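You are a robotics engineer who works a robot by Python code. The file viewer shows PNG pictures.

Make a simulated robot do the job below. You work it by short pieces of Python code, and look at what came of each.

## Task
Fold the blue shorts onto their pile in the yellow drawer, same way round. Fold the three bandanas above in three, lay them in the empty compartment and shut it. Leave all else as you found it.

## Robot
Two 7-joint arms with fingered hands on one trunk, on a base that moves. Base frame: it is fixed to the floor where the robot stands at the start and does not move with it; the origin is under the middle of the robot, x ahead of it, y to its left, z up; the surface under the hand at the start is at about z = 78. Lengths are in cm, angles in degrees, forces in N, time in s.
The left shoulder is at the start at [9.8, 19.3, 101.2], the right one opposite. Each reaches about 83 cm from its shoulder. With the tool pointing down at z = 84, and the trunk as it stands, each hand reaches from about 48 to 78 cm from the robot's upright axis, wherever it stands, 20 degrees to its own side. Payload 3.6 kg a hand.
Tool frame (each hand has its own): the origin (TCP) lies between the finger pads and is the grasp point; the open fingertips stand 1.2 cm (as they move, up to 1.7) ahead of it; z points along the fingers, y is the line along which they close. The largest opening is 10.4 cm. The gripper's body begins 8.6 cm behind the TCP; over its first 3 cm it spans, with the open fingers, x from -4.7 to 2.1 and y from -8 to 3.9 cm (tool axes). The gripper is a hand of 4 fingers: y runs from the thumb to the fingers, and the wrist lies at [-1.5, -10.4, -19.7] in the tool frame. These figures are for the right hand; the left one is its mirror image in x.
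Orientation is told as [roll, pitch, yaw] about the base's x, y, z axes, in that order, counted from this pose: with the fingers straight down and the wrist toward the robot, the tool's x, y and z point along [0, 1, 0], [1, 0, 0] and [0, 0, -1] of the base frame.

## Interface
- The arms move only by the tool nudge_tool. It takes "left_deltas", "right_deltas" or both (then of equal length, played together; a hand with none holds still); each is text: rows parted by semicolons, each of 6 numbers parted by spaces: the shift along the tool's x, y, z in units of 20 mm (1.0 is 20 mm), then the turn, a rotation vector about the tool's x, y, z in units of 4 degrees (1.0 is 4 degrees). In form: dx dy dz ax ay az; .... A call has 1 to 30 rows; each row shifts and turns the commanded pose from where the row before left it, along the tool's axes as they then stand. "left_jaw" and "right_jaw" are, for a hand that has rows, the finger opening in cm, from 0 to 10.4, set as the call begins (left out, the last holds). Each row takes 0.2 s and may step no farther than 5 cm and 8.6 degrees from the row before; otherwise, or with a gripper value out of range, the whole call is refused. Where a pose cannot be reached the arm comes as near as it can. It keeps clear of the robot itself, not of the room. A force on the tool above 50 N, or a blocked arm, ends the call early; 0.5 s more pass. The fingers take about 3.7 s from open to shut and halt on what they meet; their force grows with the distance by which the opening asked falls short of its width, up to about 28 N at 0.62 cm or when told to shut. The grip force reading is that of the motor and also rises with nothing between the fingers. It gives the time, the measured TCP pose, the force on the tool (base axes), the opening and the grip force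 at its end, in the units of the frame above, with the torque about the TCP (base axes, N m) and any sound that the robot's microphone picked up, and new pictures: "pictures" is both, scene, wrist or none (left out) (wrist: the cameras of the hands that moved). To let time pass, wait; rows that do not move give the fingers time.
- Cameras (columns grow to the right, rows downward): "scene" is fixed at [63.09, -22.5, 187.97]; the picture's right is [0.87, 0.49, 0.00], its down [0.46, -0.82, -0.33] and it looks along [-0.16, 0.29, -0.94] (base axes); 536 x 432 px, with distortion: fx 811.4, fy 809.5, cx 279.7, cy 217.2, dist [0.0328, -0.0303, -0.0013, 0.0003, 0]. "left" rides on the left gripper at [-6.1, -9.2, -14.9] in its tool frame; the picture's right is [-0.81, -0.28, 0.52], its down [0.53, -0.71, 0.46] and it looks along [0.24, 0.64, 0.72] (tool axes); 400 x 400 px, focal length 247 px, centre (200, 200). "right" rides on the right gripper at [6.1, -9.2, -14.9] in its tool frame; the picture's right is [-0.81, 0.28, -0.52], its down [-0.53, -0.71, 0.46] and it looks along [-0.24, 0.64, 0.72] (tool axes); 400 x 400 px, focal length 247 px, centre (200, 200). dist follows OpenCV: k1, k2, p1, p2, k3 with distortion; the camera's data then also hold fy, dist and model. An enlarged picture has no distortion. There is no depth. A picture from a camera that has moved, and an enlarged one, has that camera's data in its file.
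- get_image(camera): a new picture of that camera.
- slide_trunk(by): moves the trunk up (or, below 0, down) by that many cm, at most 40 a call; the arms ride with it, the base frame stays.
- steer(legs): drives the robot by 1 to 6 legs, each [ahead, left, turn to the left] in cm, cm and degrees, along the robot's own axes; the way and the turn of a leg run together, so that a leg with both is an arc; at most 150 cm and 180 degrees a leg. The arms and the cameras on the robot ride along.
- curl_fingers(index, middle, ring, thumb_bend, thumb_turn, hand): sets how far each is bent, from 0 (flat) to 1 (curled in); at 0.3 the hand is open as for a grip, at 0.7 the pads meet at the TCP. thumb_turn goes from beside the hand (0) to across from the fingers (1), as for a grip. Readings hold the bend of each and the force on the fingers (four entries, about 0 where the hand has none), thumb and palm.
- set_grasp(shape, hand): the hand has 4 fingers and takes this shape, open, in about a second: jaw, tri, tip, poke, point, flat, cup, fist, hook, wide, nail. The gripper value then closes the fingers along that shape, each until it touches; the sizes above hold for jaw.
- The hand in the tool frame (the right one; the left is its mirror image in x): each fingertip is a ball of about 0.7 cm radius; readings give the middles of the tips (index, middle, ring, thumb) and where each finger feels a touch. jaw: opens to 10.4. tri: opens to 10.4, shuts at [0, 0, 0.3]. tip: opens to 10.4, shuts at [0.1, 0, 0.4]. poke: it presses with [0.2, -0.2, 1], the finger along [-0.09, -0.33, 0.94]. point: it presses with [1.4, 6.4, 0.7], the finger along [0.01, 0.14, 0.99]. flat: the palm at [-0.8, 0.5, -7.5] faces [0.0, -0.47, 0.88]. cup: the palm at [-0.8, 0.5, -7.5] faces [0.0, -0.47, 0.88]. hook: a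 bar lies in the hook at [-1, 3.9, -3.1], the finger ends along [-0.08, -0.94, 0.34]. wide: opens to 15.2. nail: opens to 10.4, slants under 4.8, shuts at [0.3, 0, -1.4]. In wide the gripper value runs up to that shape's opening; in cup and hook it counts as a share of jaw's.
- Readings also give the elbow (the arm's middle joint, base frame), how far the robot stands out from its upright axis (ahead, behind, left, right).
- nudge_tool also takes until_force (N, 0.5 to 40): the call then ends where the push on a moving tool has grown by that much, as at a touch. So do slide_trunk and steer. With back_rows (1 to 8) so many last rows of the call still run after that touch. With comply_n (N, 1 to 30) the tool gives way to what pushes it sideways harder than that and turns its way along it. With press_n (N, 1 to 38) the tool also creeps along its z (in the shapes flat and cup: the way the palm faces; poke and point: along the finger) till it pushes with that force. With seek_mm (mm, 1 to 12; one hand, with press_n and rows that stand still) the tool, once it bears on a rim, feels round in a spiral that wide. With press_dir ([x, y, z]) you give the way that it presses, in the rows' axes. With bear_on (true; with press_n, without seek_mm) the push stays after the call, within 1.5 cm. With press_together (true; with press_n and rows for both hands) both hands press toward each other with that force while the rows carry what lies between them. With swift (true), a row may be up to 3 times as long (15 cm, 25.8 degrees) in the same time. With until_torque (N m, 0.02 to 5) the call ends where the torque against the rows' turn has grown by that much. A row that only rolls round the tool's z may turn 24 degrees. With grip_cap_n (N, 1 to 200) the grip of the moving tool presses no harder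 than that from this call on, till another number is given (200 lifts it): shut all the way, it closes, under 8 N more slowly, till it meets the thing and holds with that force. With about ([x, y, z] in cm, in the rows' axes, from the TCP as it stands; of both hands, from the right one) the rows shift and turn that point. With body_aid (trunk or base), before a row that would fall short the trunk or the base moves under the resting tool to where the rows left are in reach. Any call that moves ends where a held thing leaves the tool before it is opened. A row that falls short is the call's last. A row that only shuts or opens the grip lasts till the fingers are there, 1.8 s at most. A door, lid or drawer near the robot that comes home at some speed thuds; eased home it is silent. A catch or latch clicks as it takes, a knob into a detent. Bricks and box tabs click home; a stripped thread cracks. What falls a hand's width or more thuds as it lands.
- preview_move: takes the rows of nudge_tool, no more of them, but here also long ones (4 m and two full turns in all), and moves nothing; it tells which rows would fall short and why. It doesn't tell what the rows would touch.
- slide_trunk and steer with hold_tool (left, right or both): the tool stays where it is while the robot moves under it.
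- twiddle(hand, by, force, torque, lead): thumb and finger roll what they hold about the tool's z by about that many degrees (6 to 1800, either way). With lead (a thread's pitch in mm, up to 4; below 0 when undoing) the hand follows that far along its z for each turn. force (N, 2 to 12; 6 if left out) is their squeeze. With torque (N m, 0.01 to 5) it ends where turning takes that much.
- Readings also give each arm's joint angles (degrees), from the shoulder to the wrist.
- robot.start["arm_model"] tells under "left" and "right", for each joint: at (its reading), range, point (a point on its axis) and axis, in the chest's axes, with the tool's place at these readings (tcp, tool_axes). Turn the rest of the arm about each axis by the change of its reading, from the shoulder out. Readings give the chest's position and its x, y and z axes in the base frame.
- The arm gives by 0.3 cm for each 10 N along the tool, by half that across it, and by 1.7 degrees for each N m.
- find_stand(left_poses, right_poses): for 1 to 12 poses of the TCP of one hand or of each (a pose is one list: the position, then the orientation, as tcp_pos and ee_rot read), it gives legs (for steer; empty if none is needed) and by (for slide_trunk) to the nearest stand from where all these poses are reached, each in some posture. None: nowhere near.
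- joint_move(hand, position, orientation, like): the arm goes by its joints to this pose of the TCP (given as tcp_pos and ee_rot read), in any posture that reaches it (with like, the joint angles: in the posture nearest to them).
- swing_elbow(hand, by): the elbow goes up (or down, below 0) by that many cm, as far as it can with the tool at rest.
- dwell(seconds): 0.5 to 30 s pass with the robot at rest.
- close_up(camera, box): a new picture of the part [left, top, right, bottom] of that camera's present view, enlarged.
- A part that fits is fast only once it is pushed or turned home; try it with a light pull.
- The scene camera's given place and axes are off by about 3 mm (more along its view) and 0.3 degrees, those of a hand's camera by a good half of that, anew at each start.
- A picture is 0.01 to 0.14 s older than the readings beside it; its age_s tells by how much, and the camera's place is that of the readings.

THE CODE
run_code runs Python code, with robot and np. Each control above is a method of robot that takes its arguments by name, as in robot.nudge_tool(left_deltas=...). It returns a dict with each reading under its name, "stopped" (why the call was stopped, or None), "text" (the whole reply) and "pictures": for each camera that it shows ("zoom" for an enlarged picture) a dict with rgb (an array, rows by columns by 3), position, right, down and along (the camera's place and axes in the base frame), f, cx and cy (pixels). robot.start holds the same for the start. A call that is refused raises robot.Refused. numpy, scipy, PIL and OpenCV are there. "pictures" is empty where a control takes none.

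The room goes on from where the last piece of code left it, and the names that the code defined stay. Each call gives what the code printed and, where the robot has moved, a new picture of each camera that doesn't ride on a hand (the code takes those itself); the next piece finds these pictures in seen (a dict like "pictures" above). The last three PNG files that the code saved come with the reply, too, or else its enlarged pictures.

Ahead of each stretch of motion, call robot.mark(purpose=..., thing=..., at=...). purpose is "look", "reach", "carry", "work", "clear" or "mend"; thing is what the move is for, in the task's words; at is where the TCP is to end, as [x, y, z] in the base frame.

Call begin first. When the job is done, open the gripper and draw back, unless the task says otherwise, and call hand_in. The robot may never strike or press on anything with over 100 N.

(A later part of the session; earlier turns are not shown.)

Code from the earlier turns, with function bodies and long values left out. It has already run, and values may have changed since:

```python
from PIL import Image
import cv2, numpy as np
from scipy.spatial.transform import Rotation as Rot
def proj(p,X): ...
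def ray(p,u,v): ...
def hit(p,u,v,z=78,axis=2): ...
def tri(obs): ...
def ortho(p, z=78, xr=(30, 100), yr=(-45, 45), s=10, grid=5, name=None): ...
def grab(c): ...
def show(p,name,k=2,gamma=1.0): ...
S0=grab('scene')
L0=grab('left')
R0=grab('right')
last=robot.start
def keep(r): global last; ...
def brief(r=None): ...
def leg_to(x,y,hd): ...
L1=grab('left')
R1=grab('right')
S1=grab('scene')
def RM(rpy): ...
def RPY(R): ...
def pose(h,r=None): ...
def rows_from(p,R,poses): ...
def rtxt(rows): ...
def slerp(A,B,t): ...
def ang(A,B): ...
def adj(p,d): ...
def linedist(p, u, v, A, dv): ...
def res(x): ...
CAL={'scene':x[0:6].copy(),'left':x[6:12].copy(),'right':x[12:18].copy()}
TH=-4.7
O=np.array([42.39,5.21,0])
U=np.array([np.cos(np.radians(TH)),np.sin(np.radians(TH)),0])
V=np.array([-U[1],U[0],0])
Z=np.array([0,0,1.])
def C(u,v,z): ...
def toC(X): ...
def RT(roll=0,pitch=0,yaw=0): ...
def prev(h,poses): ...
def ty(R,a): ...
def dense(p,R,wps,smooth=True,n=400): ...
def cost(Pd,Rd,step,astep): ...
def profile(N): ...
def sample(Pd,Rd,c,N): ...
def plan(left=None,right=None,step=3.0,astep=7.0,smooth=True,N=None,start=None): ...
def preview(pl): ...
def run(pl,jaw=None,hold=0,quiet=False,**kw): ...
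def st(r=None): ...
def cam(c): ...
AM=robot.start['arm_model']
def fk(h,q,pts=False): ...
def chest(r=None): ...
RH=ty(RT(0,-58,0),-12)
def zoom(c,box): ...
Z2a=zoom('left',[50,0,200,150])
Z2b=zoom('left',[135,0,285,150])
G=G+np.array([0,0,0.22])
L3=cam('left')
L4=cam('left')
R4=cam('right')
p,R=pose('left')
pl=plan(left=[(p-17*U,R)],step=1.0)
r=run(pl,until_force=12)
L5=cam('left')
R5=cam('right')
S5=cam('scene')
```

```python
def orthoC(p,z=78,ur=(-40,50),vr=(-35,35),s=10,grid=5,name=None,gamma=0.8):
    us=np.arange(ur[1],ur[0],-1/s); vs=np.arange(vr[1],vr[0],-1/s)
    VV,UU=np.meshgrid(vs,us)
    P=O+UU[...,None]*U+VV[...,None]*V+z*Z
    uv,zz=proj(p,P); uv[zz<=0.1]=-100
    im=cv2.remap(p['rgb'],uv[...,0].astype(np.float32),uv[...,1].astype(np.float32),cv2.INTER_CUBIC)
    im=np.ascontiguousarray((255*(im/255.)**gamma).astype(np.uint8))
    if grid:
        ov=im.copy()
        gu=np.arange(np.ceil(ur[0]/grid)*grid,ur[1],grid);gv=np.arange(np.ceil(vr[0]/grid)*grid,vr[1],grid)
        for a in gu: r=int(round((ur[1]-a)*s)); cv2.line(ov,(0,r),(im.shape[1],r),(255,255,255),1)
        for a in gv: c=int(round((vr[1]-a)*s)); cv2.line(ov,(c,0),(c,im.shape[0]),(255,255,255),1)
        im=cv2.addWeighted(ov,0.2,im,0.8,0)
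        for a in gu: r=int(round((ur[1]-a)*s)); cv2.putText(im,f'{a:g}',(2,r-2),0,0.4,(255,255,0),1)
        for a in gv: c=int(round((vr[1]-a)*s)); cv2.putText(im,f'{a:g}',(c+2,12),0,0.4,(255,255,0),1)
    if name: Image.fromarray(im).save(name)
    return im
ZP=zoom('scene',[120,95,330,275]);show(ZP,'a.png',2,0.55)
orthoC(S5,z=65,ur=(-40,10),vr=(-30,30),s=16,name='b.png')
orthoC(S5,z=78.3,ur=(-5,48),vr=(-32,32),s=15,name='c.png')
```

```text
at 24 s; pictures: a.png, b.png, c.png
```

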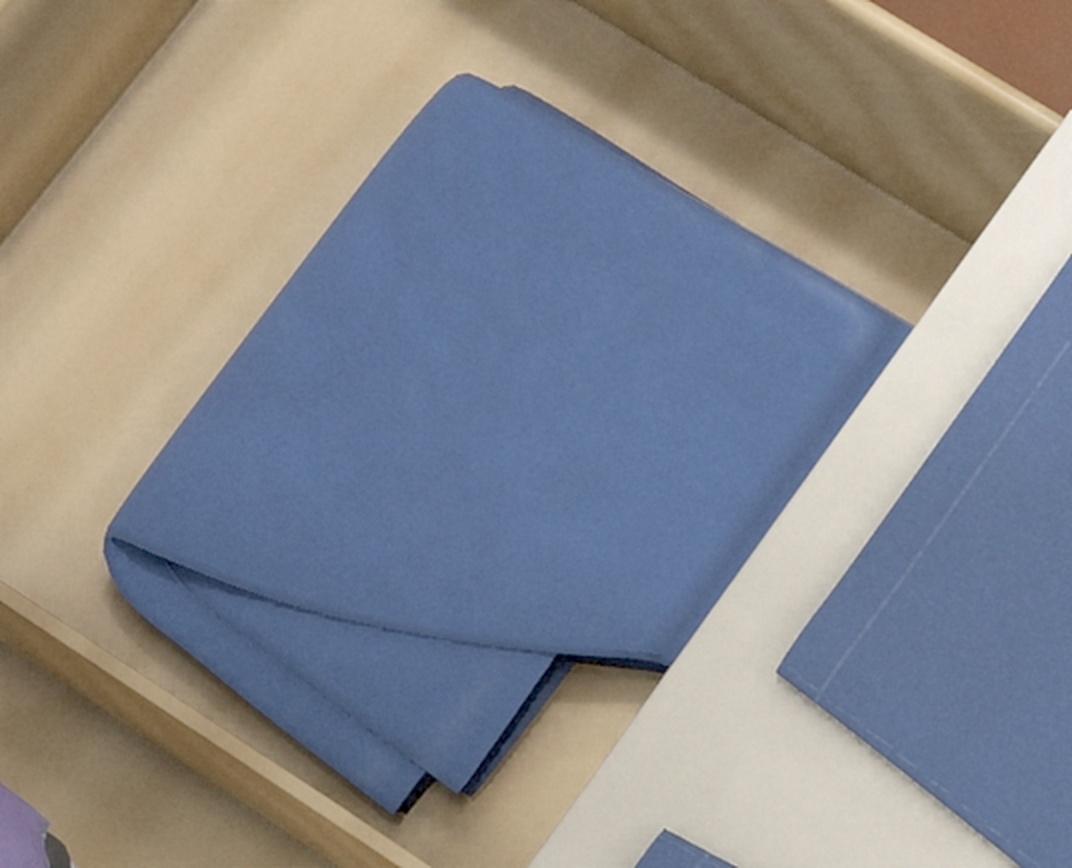

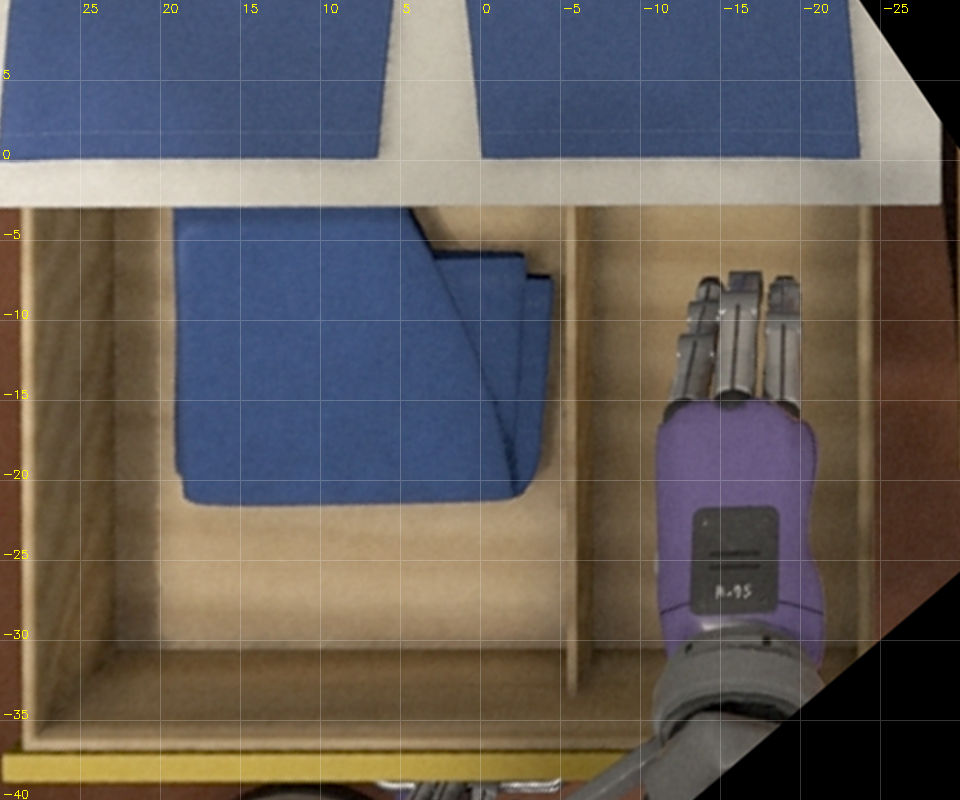

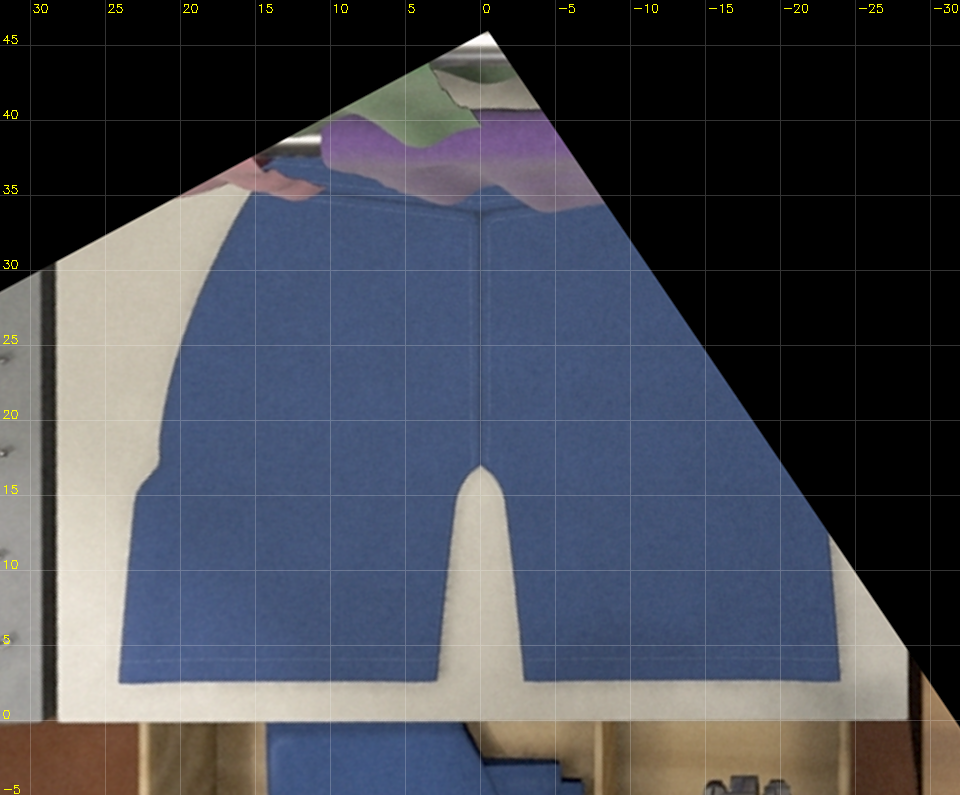

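```python
S0c=adj(S0,CAL['scene']);S1c=adj(S1,CAL['scene'])
def inrobot(p,b):
    Rb=Rot.from_euler('z',b[2],degrees=True).as_matrix();q=dict(p)
    q['position']=Rb.T@(p['position']-np.array([b[0],b[1],0]))
    for k in('right','down','along'):q[k]=Rb.T@p[k]
    return q
A=inrobot(S0c,[0,0,0]);B=inrobot(S1c,[-16.6,6.85,-3.2])
print('knee cap',tri([(A,272/2,437/2),(B,232/3.174,473/3.174)]))
print('thigh grey/purple top corner',tri([(A,205/2,305/2),(B,150/3.174,262/3.174)]))
print('thigh line',tri([(A,125/2,247/2),(B,34/3.174,170/3.174)]))
# drawer
def T(obs): X,e=tri(obs);return toC(X).round(1),e
R4c=R4;R5c=R5
for z in (59,60,61,62,63):
    print(z,'floor FL',toC(hit(S5,360/2,130/2,z)).round(1),'div foot front',toC(hit(S5,140/2,400/2,z)).round(1),'R5 floor back right',toC(hit(R5,275/2,572/2,z)).round(1),'R5 div back',toC(hit(R5,128/2,490/2,z)).round(1))
for z in (73,74,75):
    print(z,'front top L',toC(hit(S5,333/2,23/2,z)).round(1),toC(hit(S5,348/2,32/2,z)).round(1),'side L',toC(hit(S5,660/2,243/2,z)).round(1),'side R',toC(hit(S5,280/2,762/2,z)).round(1),toC(hit(R5,300/2,590/2,z)).round(1))
for z in (66,67,68,69,70):
    print(z,'div top',toC(hit(S5,125/2,368/2,z)).round(1),toC(hit(S5,425/2,570/2,z)).round(1),toC(hit(R5,127/2,463/2,z)).round(1),toC(hit(R5,0,615/2,z)).round(1))
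print('pile hem corner low',T([(ZP,400/2,810/2),(R5,21/2,565/2)]),'upper',T([(ZP,463/2,792/2),(R5,15/2,537/2)]))
R0c=adj(R0,CAL['right']);R1c=adj(R1,CAL['right']);L0c=adj(L0,CAL['left']);L1c=adj(L1,CAL['left'])
print('purple BR',T([(R0c,550/2,272/2),(R1c,580/2,175/2),(Z2b,693/2,400/2),(L4,511/2,191/2)]))
print('purple BL',T([(Z2b,220/2,611/2),(L4,370/2,255/2),(L3,338/2,200/2)]))
print('purple TL',T([(Z2b,116/2,364/2),(L4,335/2,181/2),(S5,1035/2,655/2)]))
print('purple TR',T([(Z2b,562/2,127/2),(L4,472/2,107/2),(R1c,763/2,0)]))
print('pink BR front',T([(Z2a,592/2,648/2),(S5,1012/2,637/2)]))
print('green BR front',T([(Z2a,663/2,120/2),(S5,991/2,800/2)]))
print('green BL',T([(Z2a,265/2,357/2),(L4,245/2,176/2),(L3,180/2,102/2)]))
print('green TL',T([(Z2a,176/2,130/2),(L4,214/2,106/2),(L3,141/2,15/2)]))
```

```text
knee cap (array([20.16826498,  4.30263619, 58.07024813]), [0.14, 0.14])
thigh grey/purple top corner (array([ 8.99211994, 11.65529794, 59.08368044]), [0.09, 0.09])
thigh line (array([-0.13159239, 12.82100377, 59.01071677]), [0.04, 0.04])
59 floor FL [-32.9  24.9  59. ] div foot front [-33.   -6.4  59. ] R5 floor back right [  3.  -24.1  59. ] R5 div back [ 3.1 -6.6 59. ]
60 floor FL [-32.5  24.5  60. ] div foot front [-32.5  -6.5  60. ] R5 floor back right [  2.7 -23.9  60. ] R5 div back [ 2.8 -6.7 60. ]
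61 floor FL [-32.1  24.1  61. ] div foot front [-32.1  -6.7  61. ] R5 floor back right [  2.4 -23.7  61. ] R5 div back [ 2.5 -6.8 61. ]
62 floor FL [-31.6  23.7  62. ] div foot front [-31.7  -6.8  62. ] R5 floor back right [  2.1 -23.5  62. ] R5 div back [ 2.2 -6.9 62. ]
63 floor FL [-31.2  23.3  63. ] div foot front [-31.2  -7.   63. ] R5 floor back right [  1.7 -23.3  63. ] R5 div back [ 1.8 -7.  63. ]
73 front top L [-34.5  26.1  73. ] [-33.   26.1  73. ] side L [-1.6 24.4 73. ] side R [ -1.8 -24.1  73. ] [ -1.8 -23.7  73. ]
74 front top L [-34.   25.6  74. ] [-32.5  25.6  74. ] side L [-1.4 24.  74. ] side R [ -1.6 -24.1  74. ] [ -2.2 -23.4  74. ]
75 front top L [-33.5  25.2  75. ] [-32.   25.2  75. ] side L [-1.2 23.5 75. ] side R [ -1.3 -24.1  75. ] [ -2.5 -23.2  75. ]
66 div top [-32.6  -6.   66. ] [-2.9 -6.1 66. ] [ 2.9 -5.8 66. ] [-11.2  -5.8  66. ]
67 div top [-32.2  -6.1  67. ] [-2.7 -6.2 67. ] [ 2.5 -5.9 67. ] [-11.3  -5.9  67. ]
68 div top [-31.7  -6.3  68. ] [-2.5 -6.4 68. ] [ 2.1 -6.  68. ] [-11.4  -6.1  68. ]
69 div top [-31.3  -6.4  69. ] [-2.3 -6.6 69. ] [ 1.8 -6.2 69. ] [-11.5  -6.2  69. ]
70 div top [-30.8  -6.6  70. ] [-2.1 -6.7 70. ] [ 1.4 -6.3 70. ] [-11.5  -6.3  70. ]
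pile hem corner low (array([-7.5, -4.2, 63.9]), [0.04, 0.04]) upper (array([-6.1, -2.6, 64.3]), [0.02, 0.02])
purple BR (array([ 32.3, -24.3,  99.9]), [0.18, 0.11, 0.17, 0.18])
purple BL (array([ 34.6,  -1.6, 102.3]), [0.18, 0.14, 0.05])
purple TL (array([ 32.6,  -1.9, 114.8]), [0.1, 0.08, 0.02])
purple TR (array([ 33. , -25.1, 115.1]), [0.18, 0.17, 0.35])
pink BR front (array([ 32.9,   2.7, 101.6]), [0.02, 0.02])
green BR front (array([ 32.7, -10.9, 124. ]), [0.09, 0.09])
green BL (array([ 33.3,  11.3, 123.4]), [0.34, 0.23, 0.13])
green TL (array([ 32.9,  11.1, 136.9]), [0.05, 0.15, 0.16])
at 24 s; pictures: none, as the robot has not moved
```

```python
show(L5,'a.png',2,0.55);print(L5['position'],last['stands out'])
z=zoom('scene',[0,0,220,200]);show(z,'b.png',2,0.6)
print('front bottom',toC(hit(L4,400/2,672/2,C(-17.6,0,0)[0],axis=0)))
```

```text
[-12.71825435   5.93896804  69.0809607 ] [60.0, 29.0, 42.0, 49.0]
front bottom [-17.83614154   2.87224521  61.95049108]
at 24 s; pictures: a.png, b.png
```

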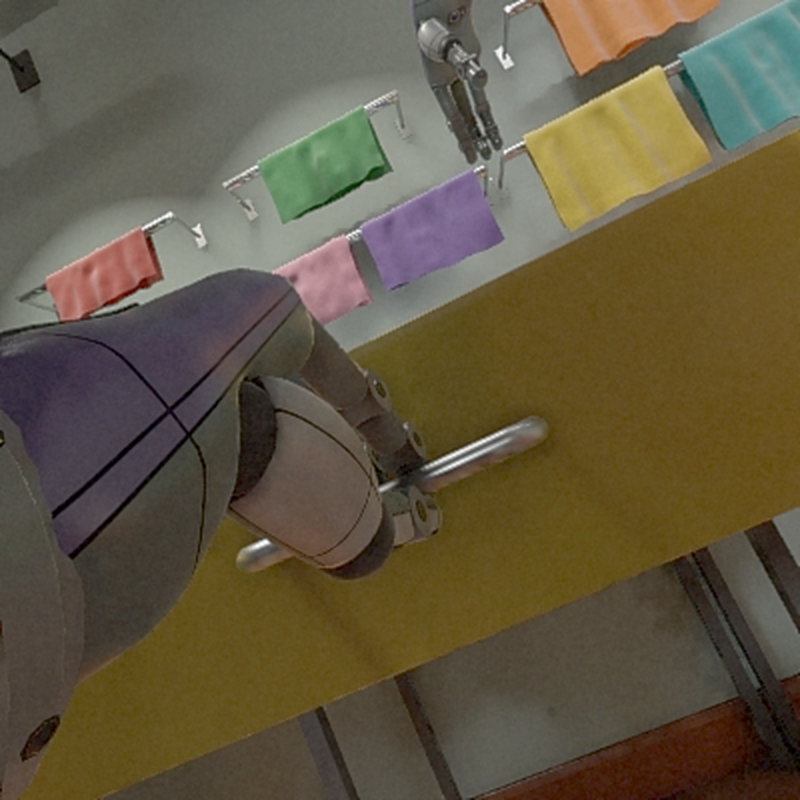

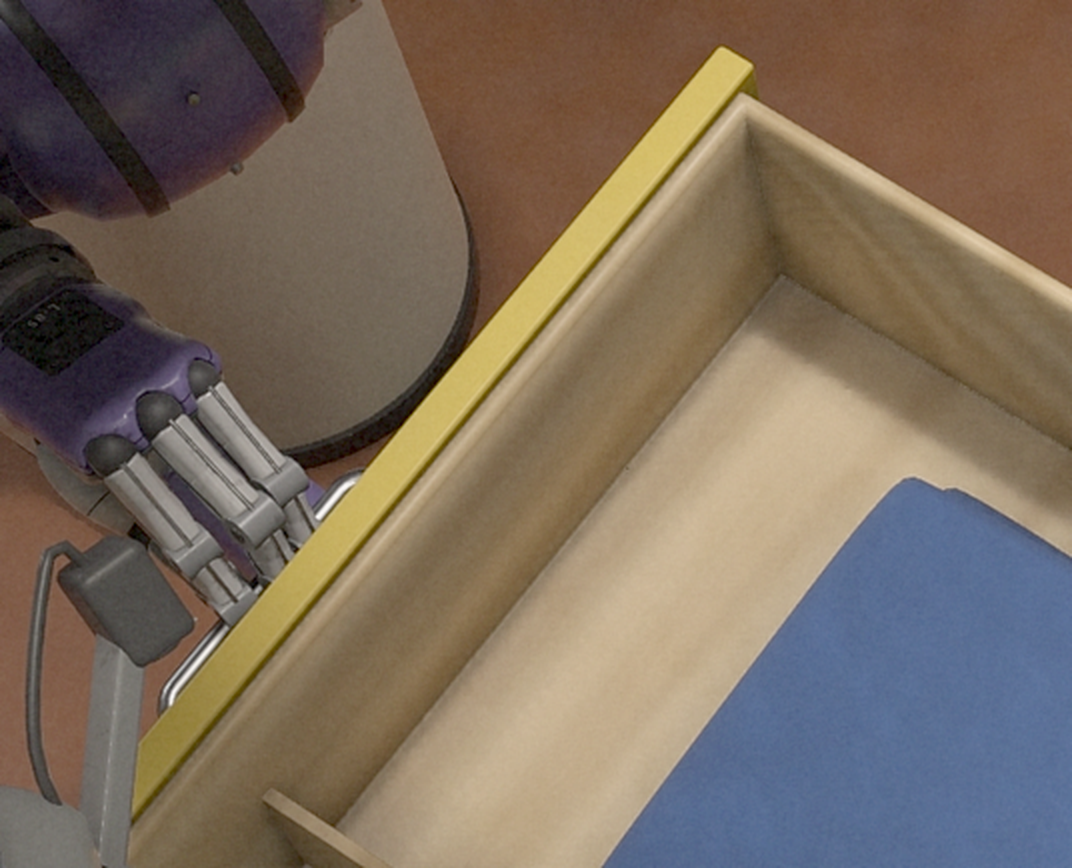

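```python
for xx in (16,20,24):
  for yy in (-10,10):
    print(xx,yy,[ (zz,proj(L5,np.array([-16.5,6.9,0])+Rot.from_euler('z',-3.2,degrees=True).apply([xx,yy,zz]))[0].round().tolist()) for zz in (62,58,54,50)])
z=S0c;show(robot.start['pictures']['scene'],'a.png',2,0.6)
im=cv2.resize(S0['rgb'][100:330,0:230],None,fx=4,fy=4,interpolation=cv2.INTER_CUBIC);Image.fromarray((255*(im/255.)**0.6).astype(np.uint8)).save('a.png')
im=cv2.resize(S1['rgb'][20:250,0:230],None,fx=4,fy=4,interpolation=cv2.INTER_CUBIC);Image.fromarray((255*(im/255.)**0.6).astype(np.uint8)).save('b.png')
```

```text
16 -10 [(62, [505.0, 287.0]), (58, [565.0, 383.0]), (54, [632.0, 491.0]), (50, [708.0, 613.0])]
16 10 [(62, [90.0, 455.0]), (58, [121.0, 547.0]), (54, [155.0, 650.0]), (50, [193.0, 764.0])]
20 -10 [(62, [429.0, 270.0]), (58, [469.0, 338.0]), (54, [511.0, 411.0]), (50, [558.0, 491.0])]
20 10 [(62, [125.0, 397.0]), (58, [149.0, 463.0]), (54, [175.0, 535.0]), (50, [204.0, 612.0])]
24 -10 [(62, [387.0, 260.0]), (58, [416.0, 312.0]), (54, [447.0, 368.0]), (50, [480.0, 428.0])]
24 10 [(62, [147.0, 363.0]), (58, [166.0, 414.0]), (54, [187.0, 469.0]), (50, [210.0, 527.0])]
at 24 s; pictures: a.png, b.png
```

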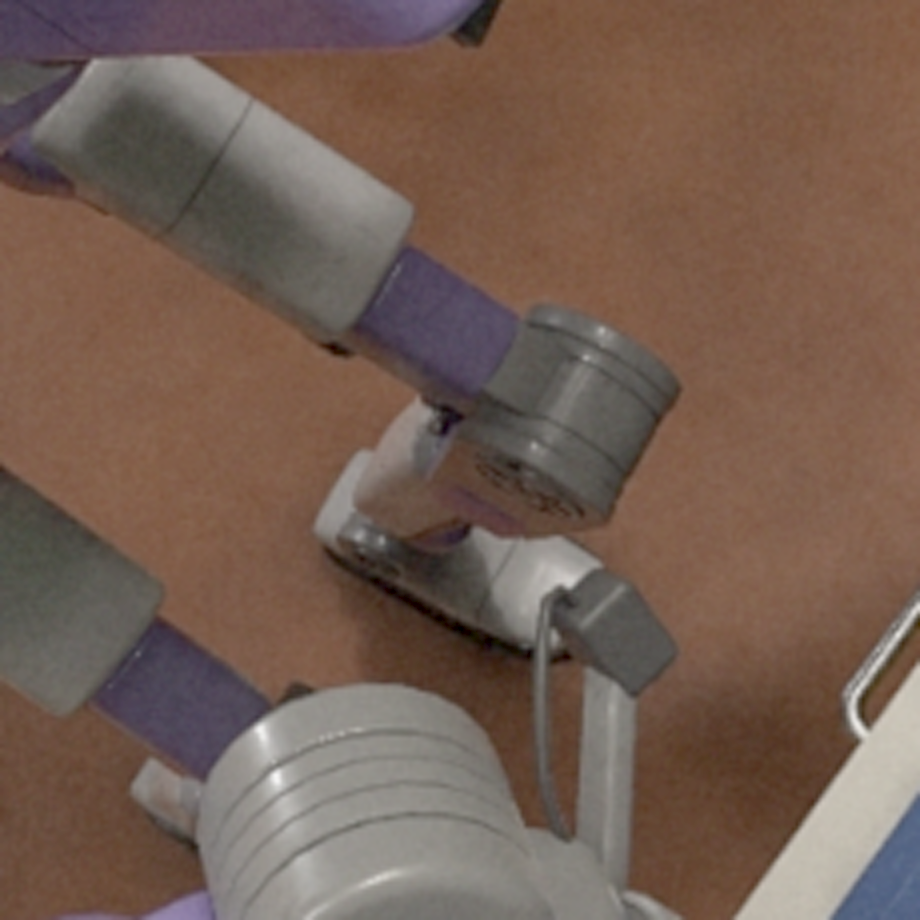

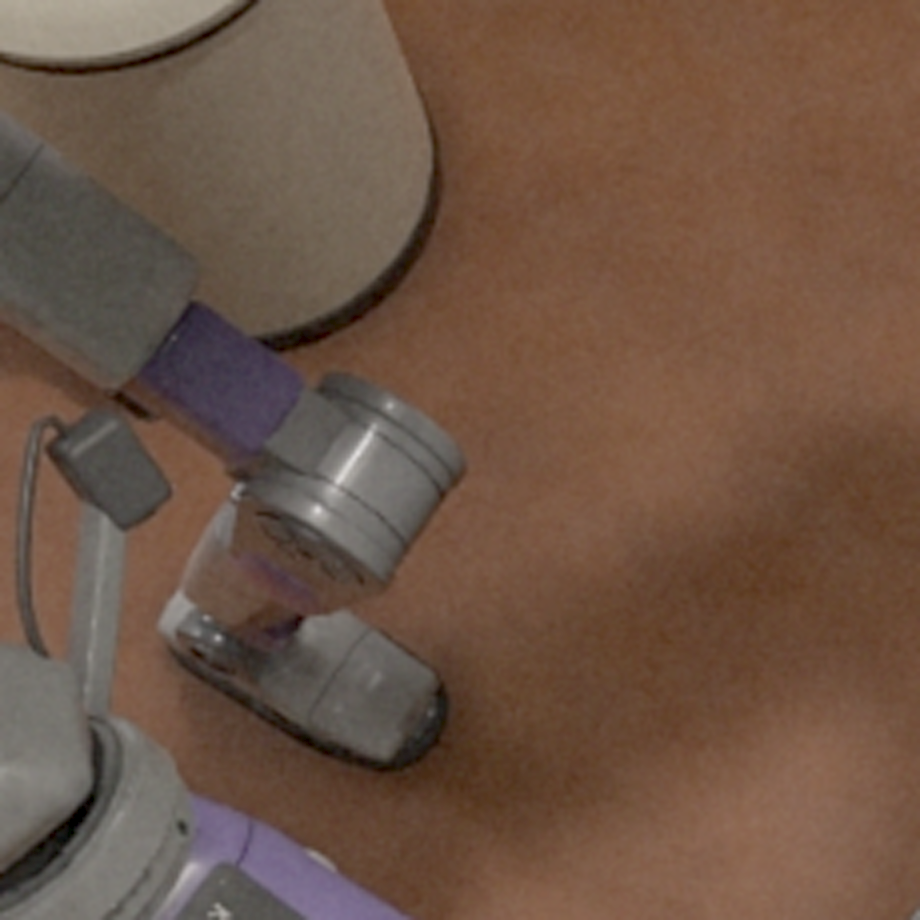

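```python
def px(a,b): return a/4,100+b/4
for z in (42,46,50,54,58,62):
    q=[hit(S0c,*px(*a),z).round(1)[:2].tolist() for a in [(405,245),(355,322),(160,620),(92,700)]]
    print(z,q,'mean y',np.mean([a[1] for a in q]).round(2),'knee front',hit(S0c,*px(680,390),z).round(1)[:2],hit(S0c,*px(610,520),z).round(1)[:2])
```

```text
42 [[2.6, 14.4], [2.7, 9.9], [3.2, -7.1], [2.7, -11.8]] mean y 1.35 knee front [18.2 14.6] [18.8  7.4]
46 [[4.3, 13.4], [4.4, 9.0], [4.8, -7.5], [4.3, -12.1]] mean y 0.7 knee front [19.4 13.6] [20.   6.6]
50 [[5.9, 12.4], [6.1, 8.1], [6.5, -7.9], [6.0, -12.4]] mean y 0.05 knee front [20.7 12.5] [21.2  5.7]
54 [[7.6, 11.4], [7.7, 7.2], [8.1, -8.3], [7.7, -12.7]] mean y -0.6 knee front [21.9 11.5] [22.5  4.9]
58 [[9.3, 10.4], [9.4, 6.3], [9.8, -8.8], [9.3, -13.0]] mean y -1.28 knee front [23.1 10.5] [23.7  4.1]
62 [[10.9, 9.3], [11.0, 5.4], [11.4, -9.2], [11.0, -13.3]] mean y -1.95 knee front [24.4  9.5] [24.9  3.3]
at 24 s; pictures: none, as the robot has not moved
```

```python
LIM=np.array(AM['left']['range'],float)
def _prep(h):
    m=AM[h];return np.array([np.array(a)/np.linalg.norm(a) for a in m['axis']]),np.array(m['point'],float),np.array(m['at'],float),np.array(m['tcp'],float),np.array(m['tool_axes'],float).T
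PRE={h:_prep(h) for h in ('left','right')}
def rod(a,t):
    K=np.array([[0,-a[2],a[1]],[a[2],0,-a[0]],[-a[1],a[0],0]]);return np.eye(3)+np.sin(t)*K+(1-np.cos(t))*K@K
def fkj(h,q):
    ax,pt,at,tcp,ta=PRE[h];R=np.eye(3);t=np.zeros(3);P=[];A=[]
    for i in range(7):
        P.append(R@pt[i]+t);A.append(R@ax[i])
        Ri=rod(ax[i],np.radians(q[i]-at[i]));t=R@(pt[i]-Ri@pt[i])+t;R=R@Ri
    return R@tcp+t,R@ta,np.array(P),np.array(A)
def ik(h,p,R,q0,ch,it=60):
    cp,cR=ch;pt=cR.T@(p-cp);Rt=cR.T@R;q=np.array(q0,float)
    for k in range(it):
        pp,RR,P,A=fkj(h,q)
        e=np.r_[pt-pp,20*Rot.from_matrix(Rt@RR.T).as_rotvec()]
        J=np.vstack([np.cross(A,pp-P).T,20*A.T])
        mid=LIM.mean(1);half=(LIM[:,1]-LIM[:,0])/2;s=(q-mid)/half
        g=-np.sign(s)*np.maximum(abs(s)-0.75,0)*0.15
        Jp=J.T@np.linalg.inv(J@J.T+1.0*np.eye(6))
        dq=Jp@e+(np.eye(7)-Jp@J)@g*(k<it-10)
        dq*=min(1,0.25/max(abs(dq).max(),1e-9))
        q=np.clip(q+np.degrees(dq),LIM[:,0],LIM[:,1])
        if np.linalg.norm(e)<0.02 and abs(g).max()<0.002:break
    pp,RR,P,A=fkj(h,q)
    return q,np.linalg.norm(pt-pp),ang(Rt,RR),cp+P@cR.T
def chest_at(u,v,dh=0,loc=(8.24,0,102.43),pitch=37.3):
    Rb=Rot.from_euler('z',TH+dh,degrees=True).as_matrix()
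    return C(u,v,0)+Rb@np.array(loc),Rb@Rot.from_euler('y',pitch,degrees=True).as_matrix()
def track(h,poses,q0,ch,verbose=True):
    q=q0;out=[]
    for p,R in poses:
        q,ep,ea,P=ik(h,p,R,q,ch);out.append((q,ep,ea,P))
        if verbose:print('  ',h,toC(p).round(0),'q',q.round().astype(int).tolist(),'err',round(ep,1),round(ea,1),'elb',toC(P[3]).round(),'wr',toC(P[5]).round())
    return out
def tx(R,a): return R@Rot.from_euler('x',a,degrees=True).as_matrix()
def rU(a): return Rot.from_rotvec(np.radians(a)*U).as_matrix()
def rV(a): return Rot.from_rotvec(np.radians(a)*V).as_matrix()
ch=chest_at(-40.5,3)
qL=robot.start['left_joint angles'];qR=robot.start['right_joint angles']
print('A: right far, left near')
Rf=rV(-25)@RT(0,0,80)
track('right',[(C(20,-5,92),rV(-10)@RT(0,0,40)),(C(32,12,79),Rf),(C(31,0,90),rV(-20)@Rf),(C(32,-13,81),rU(20)@Rf)],qR,ch)
Rn=RT(0,0,-80)
track('left',[(C(6,19,90),RT(0,0,-40)),(C(6,19,79),Rn),(C(6,0,97),Rn),(C(6,-19,81),Rn)],qL,ch)
print('B: left far, right near');ch=chest_at(-40.5,-3)
Rf=rV(-25)@RT(0,0,-80)
track('left',[(C(20,15,92),rV(-10)@RT(0,0,-40)),(C(32,12,79),Rf),(C(31,0,90),rV(-20)@Rf),(C(32,-13,81),Rf)],qL,ch)
Rn=RT(0,0,80)
_=track('right',[(C(6,0,90),RT(0,0,40)),(C(6,19,79),Rn),(C(6,0,97),Rn),(C(6,-19,81),rU(30)@Rn)],qR,ch)
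```

```text
A: right far, left near
   right [20. -5. 92.] q [132, 44, -80, 104, -105, 63, -158] err 0.0 0.0 elb [ -6. -36. 104.] wr [ 10. -13. 110.]
   right [32. 12. 79.] q [120, 0, -76, 39, -90, 47, -172] err 4.4 64.8 elb [  0. -14.  98.] wr [25.  2. 98.]
   right [31. -0. 90.] q [149, 30, -119, 86, -90, 15, -172] err 2.6 37.7 elb [ -4. -29. 111.] wr [ 17. -10. 104.]
   right [ 32. -13.  81.] q [115, 19, -34, 15, -78, 71, -172] err 7.2 111.6 elb [ -1. -25.  97.] wr [ 27. -31.  95.]
   left [ 6. 19. 90.] q [98, 58, -37, 129, 81, -87, 22] err 0.0 0.0 elb [-14.  48.  95.] wr [ -1.  27. 110.]
   left [ 6. 19. 79.] q [84, 57, -41, 115, 94, -78, -33] err 0.0 0.0 elb [-15.  47.  90.] wr [ 6. 30. 99.]
   left [ 6. -0. 97.] q [121, 24, -52, 105, 94, -89, 0] err 0.0 0.0 elb [ -1.  33. 100.] wr [  6.  11. 117.]
   left [  6. -19.  81.] q [111, -1, -71, 87, 70, -70, 3] err 0.0 0.0 elb [-1. 19. 93.] wr [  6.  -8. 101.]
B: left far, right near
   left [20. 15. 92.] q [104, 48, -41, 103, 71, -80, 2] err 0.0 0.0 elb [-9. 38. 95.] wr [ 10.  23. 110.]
   left [32. 12. 79.] q [103, 29, -47, 61, 83, -65, -72] err 0.0 0.0 elb [-4. 30. 91.] wr [23. 23. 97.]
   left [31. -0. 90.] q [106, 27, -52, 86, 62, -55, -48] err 0.0 0.0 elb [-3. 28. 92.] wr [ 17.  11. 104.]
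   left [ 32. -13.  81.] q [111, 0, -56, 48, 68, -57, -52] err 0.0 0.0 elb [-0. 14. 94.] wr [23. -2. 99.]
   right [ 6. -0. 90.] q [130, 31, -75, 123, -109, 79, -128] err 0.0 0.0 elb [ -3. -36. 103.] wr [ -1.  -8. 110.]
   right [ 6. 19. 79.] q [126, 1, -93, 87, -95, 50, -172] err 0.0 0.6 elb [  1. -20. 100.] wr [ 6.  8. 99.]
   right [ 6. -0. 97.] q [120, 23, -51, 105, -87, 90, -172] err 0.5 7.9 elb [ -1. -33.  99.] wr [  6. -11. 117.]
   right [  6. -19.  81.] q [62, 22, 11, 104, -88, 105, -172] err 3.6 53.1 elb [-16. -34.  76.] wr [  7. -38.  93.]
at 24 s; pictures: none, as the robot has not moved
```

```python
p,R=pose('left')
p=p+np.array([-0.2,0,0.25])
for a,b in ((-10,3.2),(-16,3.2)):
    R1_=ty(R,a)
    w=[(p-b*R[:,2]+0.3*R[:,1],R1_),(C(-39.5,3,78),ty(RT(0,-52,0),-24)),(C(-30,9,85),RT(0,-42,-35)),(C(-14,17,88),RT(0,-10,-60))]
    pl=plan(left=w,step=3);print(len(pl['left']),preview(pl))
chn=chest()
_=track('left',pl['left'][::2],last['left_joint angles'],chn)
print(toC(hit(S5,32,356,78)))
```

```text
17 left hand would fall short: row 1, 2, 3, 4, 5, 6, 7, 8, 11, 12, 13, 14, 15, 16, 17 (row 1: the arm would meet the robot's body; short by 1.1 cm and 3.0 degrees; another posture of the arm reaches the last pose; with body_aid the robot looks for a place from which the rows are in reach)
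18 left hand would fall short: row 1, 2, 3, 4, 5, 6, 7, 8, 9, 12, 13, 14, 15, 16, 17, 18 (row 1: the arm would meet the robot's body; short by 0.7 cm and 3.0 degrees; another posture of the arm reaches the last pose; with body_aid the robot looks for a place from which the rows are in reach)
   left [-37.  -1.  69.] q [33, 38, -105, 121, -109, -91, 103] err 0.0 0.0 elb [-52.  33.  75.] wr [-59.   6.  70.]
   left [-39.  -0.  70.] q [37, 46, -110, 125, -113, -86, 113] err 0.0 0.0 elb [-51.  37.  77.] wr [-59.  10.  70.]
   left [-39.   2.  75.] q [34, 53, -111, 139, -114, -82, 106] err 0.0 0.0 elb [-52.  39.  80.] wr [-59.  12.  77.]
   left [-39.   4.  80.] q [32, 67, -111, 144, -114, -75, 101] err 6.6 10.2 elb [-53.  44.  87.] wr [-60.  17.  79.]
   left [-34.   7.  83.] q [41, 104, -106, 144, -110, -61, 120] err 18.8 25.3 elb [-51.  47. 106.] wr [-55.  31.  82.]
   left [-30.   9.  85.] q [52, 147, -80, 144, -104, -50, 160] err 26.3 32.4 elb [-56.  36. 125.] wr [-45.  40.  98.]
   left [-25.  12.  87.] q [61, 132, -51, 144, -83, -19, 167] err 17.5 19.6 elb [-56.  41. 119.] wr [-34.  35. 101.]
   left [-20.  14.  88.] q [30, 147, -21, 144, -95, -33, 172] err 3.0 23.5 elb [-44.  34. 126.] wr [-29.  29. 102.]
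   left [-15.  17.  88.] q [22, 147, -18, 133, -105, -40, 172] err 2.6 35.3 elb [-41.  34. 125.] wr [-24.  31. 102.]
[-14.75487998 -29.65278806  78.        ]
at 24 s; pictures: scene
```

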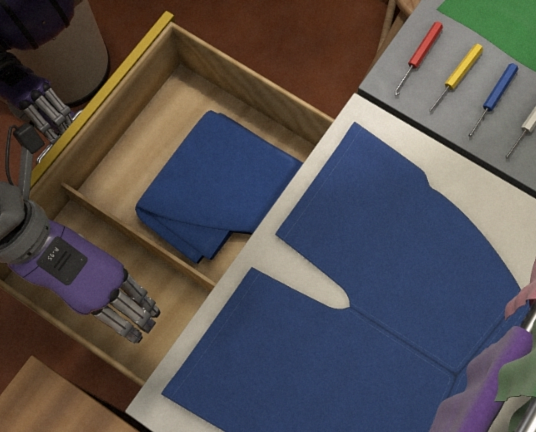

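```python
p,R=pose('left')
for nm,d in [('+v',3*V),('up',2*Z),('-z',-2*R[:,2]),('+v -u',4*V-1*U),('+v8 -u',8*V-2*U),('dn',-2*Z)]:
    print(nm,prev('left',[(p+d*k/3,R) for k in (1,2,3)]).split('\n')[0][:150])
w=[(C(-37.3,4,68.9),R),(C(-39,12,70),ty(RT(0,-58,0),-20)),(C(-39.5,21,77),RT(0,-50,-35)),(C(-33,24,84),RT(0,-35,-50)),(C(-16,20,88),RT(0,-8,-70))]
pl=plan(left=w,step=3.5);print(len(pl['left']),preview(pl))
_=track('left',pl['left'][::2],last['left_joint angles'],chn)
```

```text
+v every row is in reach
up left hand would fall short: row 1, 2, 3 (row 1: the arm would meet the robot's body; short by 0.7 cm and 0.0 degrees; the last pose is in reach with t
-z left hand would fall short: row 1, 2, 3 (row 1: the arm would meet the robot's body; short by 0.7 cm and 0.0 degrees; the last pose is in reach with t
+v -u left hand would fall short: row 1, 2, 3 (row 1: the arm would meet the robot's body; short by 1.3 cm and 0.0 degrees; the last pose is in reach with t
+v8 -u left hand would fall short: row 1, 2, 3 (row 1: the arm would meet the robot's body; short by 2.6 cm and 0.0 degrees; another posture of the arm reach
dn every row is in reach
18 left hand would fall short: row 1, 2, 3, 4, 5, 6, 7, 8, 9, 10, 11, 12, 13, 14, 15, 16, 17 (row 1: the arm would meet the robot's body; short by 1.2 cm and 0.0 degrees; another posture of the arm reaches the last pose; with body_aid the robot looks for a place from which the rows are in reach)
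   left [-37.   1.  69.] q [32, 39, -103, 122, -109, -92, 102] err 0.0 0.0 elb [-53.  34.  75.] wr [-58.   6.  70.]
   left [-38.   6.  69.] q [29, 53, -101, 126, -113, -91, 112] err 0.0 0.0 elb [-54.  39.  80.] wr [-59.  13.  70.]
   left [-39.  13.  70.] q [30, 69, -102, 127, -119, -90, 129] err 0.0 0.0 elb [-53.  44.  88.] wr [-60.  22.  71.]
   left [-39.  18.  74.] q [32, 91, -104, 133, -125, -84, 139] err 0.0 0.0 elb [-51.  48.  99.] wr [-58.  30.  77.]
   left [-39.  22.  79.] q [23, 113, -92, 139, -130, -80, 150] err 0.0 0.0 elb [-48.  46. 111.] wr [-55.  36.  84.]
   left [-35.  24.  83.] q [7, 139, -73, 142, -123, -86, 162] err 0.0 0.0 elb [-38.  39. 120.] wr [-47.  40.  92.]
   left [-29.  24.  86.] q [14, 147, -60, 140, -118, -77, 172] err 1.5 8.4 elb [-39.  36. 123.] wr [-40.  40.  95.]
   left [-23.  23.  87.] q [20, 147, -43, 136, -115, -64, 172] err 2.3 23.5 elb [-41.  35. 125.] wr [-32.  38.  97.]
   left [-17.  21.  88.] q [19, 147, -29, 129, -115, -54, 172] err 2.2 34.5 elb [-40.  35. 125.] wr [-26.  36.  99.]
at 24 s; pictures: scene
```

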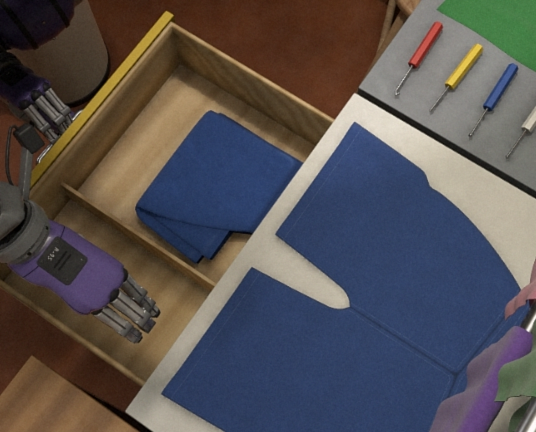

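```python
robot.mark(purpose='clear',thing='yellow drawer handle',at=C(-15,18,90).round(1).tolist())
r=keep(robot.slide_trunk(by=10,hold_tool='left'));st();print(r['chest position'],r['chest axes'],r['stands out'],r['left_elbow'])
p,R=pose('left')
for nm,d in [('up',3*Z),('-z',-3.5*R[:,2]),('-z6',-6*R[:,2])]:
    print(nm,prev('left',[(p+d*k/3,R) for k in (1,2,3)]).split('\n')[0][:150])
```

```text
t 26.3 base [-16.33, 6.99, -3.6] trunk [-34.0, 19.7] stopped: None
  left uvz [-36.71  -0.7   68.44] rpy [-12.  -58.    0.5] F [12.3, -2.5, -8.9] w 0.0 gf 28.0 q [38, 30, -111, 100, -97, -101, 116]
  right uvz [ -5.66 -18.43 109.22] rpy [0.  0.1 1.5] F [0.0, 0.1, 0.3] w 10.37 gf 0.2 q [126, 46, -59, 111, -109, 103, -124]
[-10.1, 6.47, 111.77] [[0.8438, -0.0476, -0.5345], [0.0564, 0.9984, 0.0001], [0.5337, -0.0302, 0.8452]] [60.0, 28.0, 39.0, 48.0] [-5.0, 38.5, 82.3]
up every row is in reach
-z every row is in reach
-z6 left hand would fall short: row 2, 3 (row 2: the arm would meet the robot's body; short by 0.9 cm and 0.0 degrees; no clear posture reaches the last p
at 26 s; pictures: scene
```

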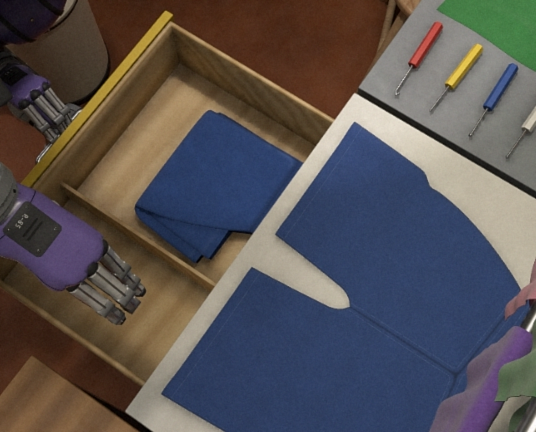

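```python
p,R=pose('left');p=p+np.array([-0.2,0,0.25])
w=[(p-3.0*R[:,2],R),(C(-39,0.5,75),ty(RT(0,-52,0),-14)),(C(-35,3,81),RT(0,-45,-20)),(C(-24,9,84),RT(0,-28,-35)),(C(-12,16,88),RT(0,-8,-60))]
plL=plan(left=w,step=3.0);print(len(plL['left']),preview(plL))
_=track('left',plL['left'][::2],last['left_joint angles'],chest())
# right arm: joint-space path to the unflipped posture
pR,RR_=C(-6,-10,99),rV(-15)@RT(0,0,55)
qn,ep,ea,P=ik('right',pR,RR_,[95,45,-40,105,80,-85,0],chest());print(qn.round(),ep,ea)
q0=np.array(last['right_joint angles']);cp,cR=chest()
for t in np.linspace(0,1,9):
    pp,RR,P,A=fkj('right',q0+(qn-q0)*t);print(toC(cp+cR@pp).round(),toC(cp+cR@P[5]).round(),toC(cp+cR@P[3]).round())
```

```text
17 left hand would fall short: row 3, 4, 5, 6, 7, 8, 9, 10, 11, 12, 13, 14, 15, 16, 17 (row 3: the arm would meet the robot's body; short by 1.2 cm and 2.0 degrees; another posture of the arm reaches the last pose; with body_aid the robot looks for a place from which the rows are in reach)
   left [-38.  -1.  69.] q [28, 32, -100, 100, -105, -93, 117] err 0.0 0.0 elb [-54.  30.  83.] wr [-59.   5.  70.]
   left [-39.   0.  73.] q [24, 38, -98, 113, -107, -89, 111] err 0.0 0.0 elb [-56.  33.  85.] wr [-61.   6.  75.]
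   left [-38.   1.  78.] q [26, 48, -98, 133, -100, -80, 98] err 0.0 0.0 elb [-55.  37.  88.] wr [-58.   9.  83.]
   left [-34.   4.  82.] q [33, 60, -95, 144, -84, -69, 87] err 3.0 4.4 elb [-52.  42.  92.] wr [-53.  13.  87.]
   left [-29.   6.  83.] q [46, 76, -87, 144, -57, -56, 88] err 10.0 12.7 elb [-49.  46. 100.] wr [-44.  20.  88.]
   left [-24.   9.  84.] q [62, 84, -78, 144, -24, -38, 81] err 8.8 10.2 elb [-48.  47. 106.] wr [-36.  24.  93.]
   left [-19.  12.  85.] q [81, 84, -75, 143, 33, -26, 38] err 0.0 0.0 elb [-47.  47. 107.] wr [-31.  24. 100.]
   left [-15.  14.  87.] q [97, 78, -76, 128, 86, -35, -10] err 0.0 0.0 elb [-43.  46. 107.] wr [-22.  27. 104.]
   left [-12.  16.  88.] q [101, 72, -74, 117, 99, -46, -24] err 0.0 0.0 elb [-40.  45. 107.] wr [-17.  28. 106.]
[ 95.  42. -44. 120.  65. -80.   6.] 5.951765160677847e-07 2.4628180636636426e-06
[ -6. -18. 109.] [-16. -20. 129.] [-27. -43. 114.]
[-11.  -6. 111.] [-16. -20. 127.] [-26. -42. 112.]
[-16.   1. 118.] [-16. -20. 126.] [-26. -42. 111.]
[-17.   2. 129.] [-15. -20. 124.] [-26. -42. 109.]
[-12.  -1. 135.] [-15. -19. 123.] [-26. -42. 108.]
[ -2.  -6. 134.] [-15. -19. 121.] [-26. -42. 106.]
[  4.  -9. 124.] [-15. -19. 120.] [-26. -41. 105.]
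[  3.  -9. 110.] [-16. -19. 118.] [-27. -41. 103.]
[ -6. -10.  99.] [-16. -19. 117.] [-27. -41. 101.]
at 26 s; pictures: scene
```

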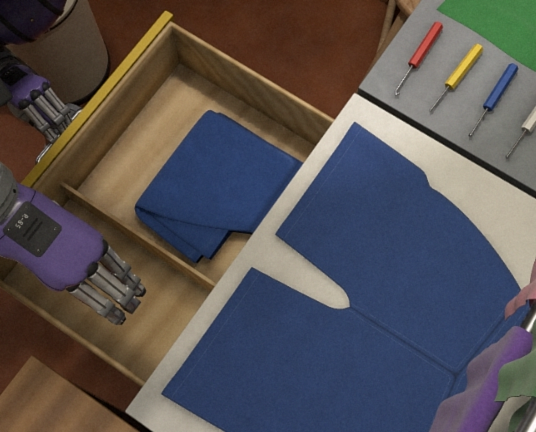

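```python
for a1,a2 in ((-22,-30),(-28,-40),(-16,-22)):
    w=[(p-2.8*R[:,2],ty(RT(0,-58,0),a1)),(C(-38.3,1.5,75),ty(RT(0,-58,0),a2)),(C(-35,3,81.5),ty(RT(0,-58,0),a2)),(C(-20,6,83),RT(0,-50,-30)),(C(-9,12,86),RT(0,-25,-50)),(C(-8,17,90),RT(0,-5,-65))]
    plL=plan(left=w,step=3.0);print(a1,a2,len(plL['left']),preview(plL))
    _=track('left',plL['left'][::2],last['left_joint angles'],chest(),verbose=(a1==-22))
```

```text
-22 -30 22 every row is in reach
   left [-38.  -1.  69.] q [30, 33, -102, 100, -104, -93, 119] err 0.0 0.0 elb [-53.  31.  83.] wr [-59.   6.  70.]
   left [-39.   0.  72.] q [33, 42, -106, 108, -109, -88, 126] err 0.0 0.0 elb [-52.  35.  86.] wr [-59.  10.  72.]
   left [-38.   2.  77.] q [37, 51, -108, 121, -111, -82, 126] err 0.0 0.0 elb [-51.  39.  89.] wr [-57.  13.  77.]
   left [-35.   3.  82.] q [41, 57, -107, 133, -107, -78, 122] err 0.0 0.0 elb [-50.  41.  92.] wr [-54.  14.  81.]
   left [-29.   4.  82.] q [49, 63, -102, 139, -94, -67, 117] err 0.0 0.0 elb [-48.  43.  95.] wr [-48.  16.  84.]
   left [-24.   5.  83.] q [58, 67, -96, 140, -80, -58, 113] err 0.0 0.0 elb [-46.  44.  97.] wr [-42.  17.  86.]
   left [-18.   7.  83.] q [69, 70, -91, 139, -62, -44, 109] err 0.0 0.0 elb [-44.  45. 100.] wr [-36.  19.  89.]
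   left [-13.   9.  84.] q [86, 74, -90, 132, -34, -22, 98] err 0.0 0.0 elb [-43.  46. 104.] wr [-28.  23.  94.]
   left [-9. 11. 86.] q [130, 69, -124, 121, 9, -4, 70] err 0.0 0.0 elb [-39.  45. 111.] wr [-20.  26.  98.]
   left [-8. 14. 87.] q [155, 59, -146, 113, -25, 12, 112] err 0.0 0.0 elb [-36.  43. 118.] wr [-16.  28. 103.]
   left [-8. 16. 90.] q [143, 63, -122, 106, -55, 37, 137] err 0.0 0.0 elb [-36.  43. 115.] wr [-12.  29. 108.]
-28 -40 23 every row is in reach
-16 -22 21 every row is in reach
at 26 s; pictures: scene
```

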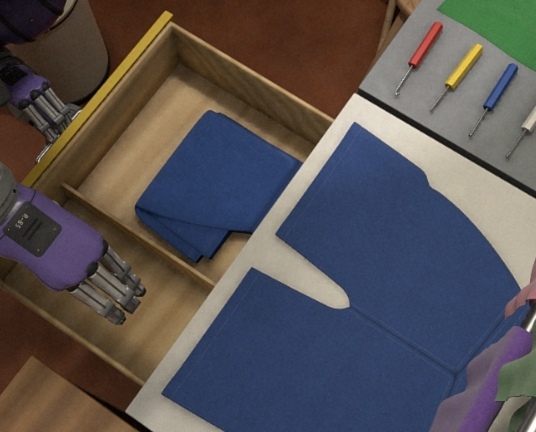

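```python
w=[(p-2.8*R[:,2],ty(RT(0,-58,0),-16)),(C(-38.3,1,75),ty(RT(0,-58,0),-22)),(C(-35,1.5,81.5),ty(RT(0,-57,0),-20)),(C(-23,2,81),RT(0,-42,-10)),(C(-15,6,82),RT(0,-14,-15)),(C(-9,17,89),RT(0,-3,-55))]
plL=plan(left=w,step=3.2);print(len(plL['left']),preview(plL))
_=track('left',plL['left'][::2],last['left_joint angles'],chest())
```

```text
21 left hand would fall short: row 5 (row 5: the arm would meet the robot's body; short by 3.1 cm and 1.0 degrees; another posture of the arm reaches the last pose; with body_aid the robot looks for a place from which the rows are in reach)
   left [-38.  -1.  69.] q [29, 33, -101, 100, -105, -93, 118] err 0.0 0.0 elb [-54.  31.  83.] wr [-59.   5.  70.]
   left [-39.   1.  74.] q [30, 42, -103, 113, -109, -88, 119] err 0.0 0.0 elb [-54.  35.  86.] wr [-59.   9.  74.]
   left [-37.   1.  79.] q [31, 48, -103, 128, -108, -83, 111] err 0.0 0.0 elb [-53.  37.  88.] wr [-58.  10.  80.]
   left [-32.   2.  81.] q [35, 49, -96, 138, -93, -78, 99] err 0.0 0.0 elb [-51.  38.  88.] wr [-53.   9.  85.]
   left [-26.   2.  81.] q [41, 46, -87, 142, -70, -77, 85] err 0.0 0.0 elb [-48.  37.  87.] wr [-46.   8.  87.]
   left [-21.   3.  81.] q [51, 45, -78, 144, -41, -79, 73] err 0.3 0.4 elb [-43.  36.  88.] wr [-40.   8.  91.]
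   left [-17.   5.  82.] q [63, 48, -68, 144, -6, -79, 66] err 0.0 0.0 elb [-39.  38.  92.] wr [-33.  10.  96.]
   left [-14.   7.  82.] q [74, 54, -64, 138, 21, -70, 56] err 0.0 0.0 elb [-37.  40.  96.] wr [-27.  14. 100.]
   left [-11.  10.  84.] q [83, 62, -63, 130, 46, -55, 34] err 0.0 0.0 elb [-38.  43. 101.] wr [-22.  19. 102.]
   left [-10.  14.  87.] q [93, 66, -64, 119, 77, -52, 2] err 0.0 0.0 elb [-38.  44. 104.] wr [-17.  24. 106.]
   left [-9. 17. 89.] q [96, 66, -63, 112, 92, -58, -16] err 0.0 0.0 elb [-38.  44. 105.] wr [-14.  27. 108.]
at 26 s; pictures: scene
```

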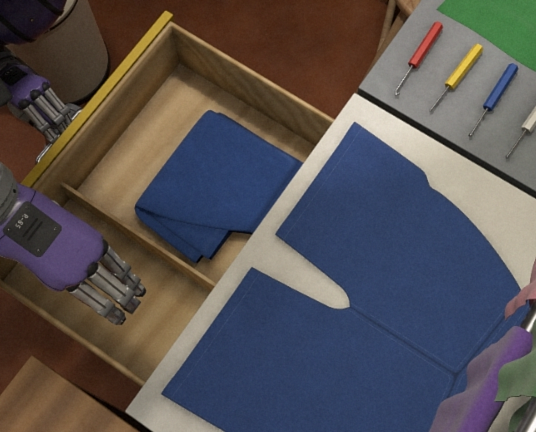

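```python
w=[(p-2.8*R[:,2],ty(RT(0,-58,0),-20)),(C(-38.3,1.5,75),ty(RT(0,-58,0),-29)),(C(-35,2.2,81.5),ty(RT(0,-57,0),-24)),(C(-23,2,81),RT(0,-42,-10)),(C(-14.5,6,82),RT(0,-15,-15)),(C(-9,17,89),RT(0,-3,-55))]
plL=plan(left=w,step=3.2);plL['left']=[(p,R)]*5+plL['left']
t=preview(plL);print(len(plL['left']),t)
if 'every row' in t:
    r=run(plL,jaw={'left':2.9});print(r['left_fingertips'])
    L6=cam('left');show(L6,'a.png',2,0.7)
```

```text
26 left hand would fall short: row 16, 17, 18, 19, 20, 21, 22, 23, 24, 25, 26 (row 16: joint 4 at its end (1 is at the shoulder); short by 1.4 cm and 4.0 degrees; another posture of the arm reaches the last pose; with body_aid the robot looks for a place from which the rows are in reach)
at 26 s; pictures: scene
```

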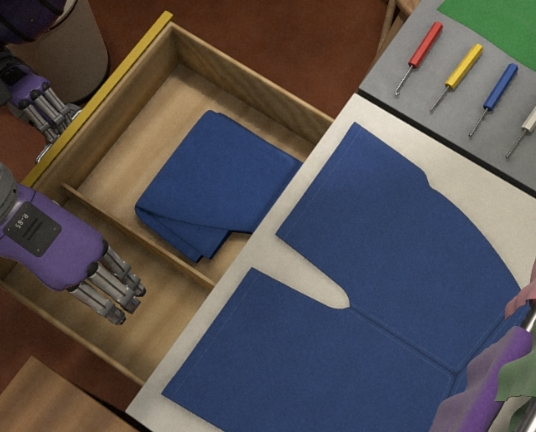

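```python
w=[(p-2.8*R[:,2],ty(RT(0,-58,0),-20)),(C(-38.3,1.5,75),ty(RT(0,-58,0),-29)),(C(-35,2.2,81.5),ty(RT(0,-57,0),-24)),(C(-22,1.5,80),RT(0,-44,-10)),(C(-13,5,81),RT(0,-17,-14)),(C(-9,17,89),RT(0,-3,-55))]
plL=plan(left=w,step=3.2);plL['left']=[(p,R)]*5+plL['left']
t=preview(plL);print(len(plL['left']),t)
if 'every row' in t:
    r=run(plL,jaw={'left':2.9});print(r['left_fingertips'])
    L6=cam('left');show(L6,'a.png',2,0.7)
```

```text
27 every row is in reach
t 32.2 base [-16.34, 6.99, -3.6] trunk [-34.0, 19.7] stopped: None
  left uvz [-9.61 16.82 89.48] rpy [  0.2  -2.9 -55.1] F [0.1, 0.1, -0.1] w 3.08 gf 0.1 q [108, 68, -76, 113, 95, -53, -15]
  right uvz [ -5.79 -18.41 109.37] rpy [0.  0.  1.4] F [0.1, -0.3, 0.3] w 10.37 gf 0.1 q [127, 46, -59, 111, -109, 103, -124]
  >> left joints allow a turn about the tool's z of: [170.0, -160.0] | stops so far: 1
[[-0.58, 2.08, 0.42], [1.02, 2.15, 0.41], [2.86, 2.24, 0.01], [0.0, -2.18, 0.23]]
at 32 s; pictures: scene, a.png
```

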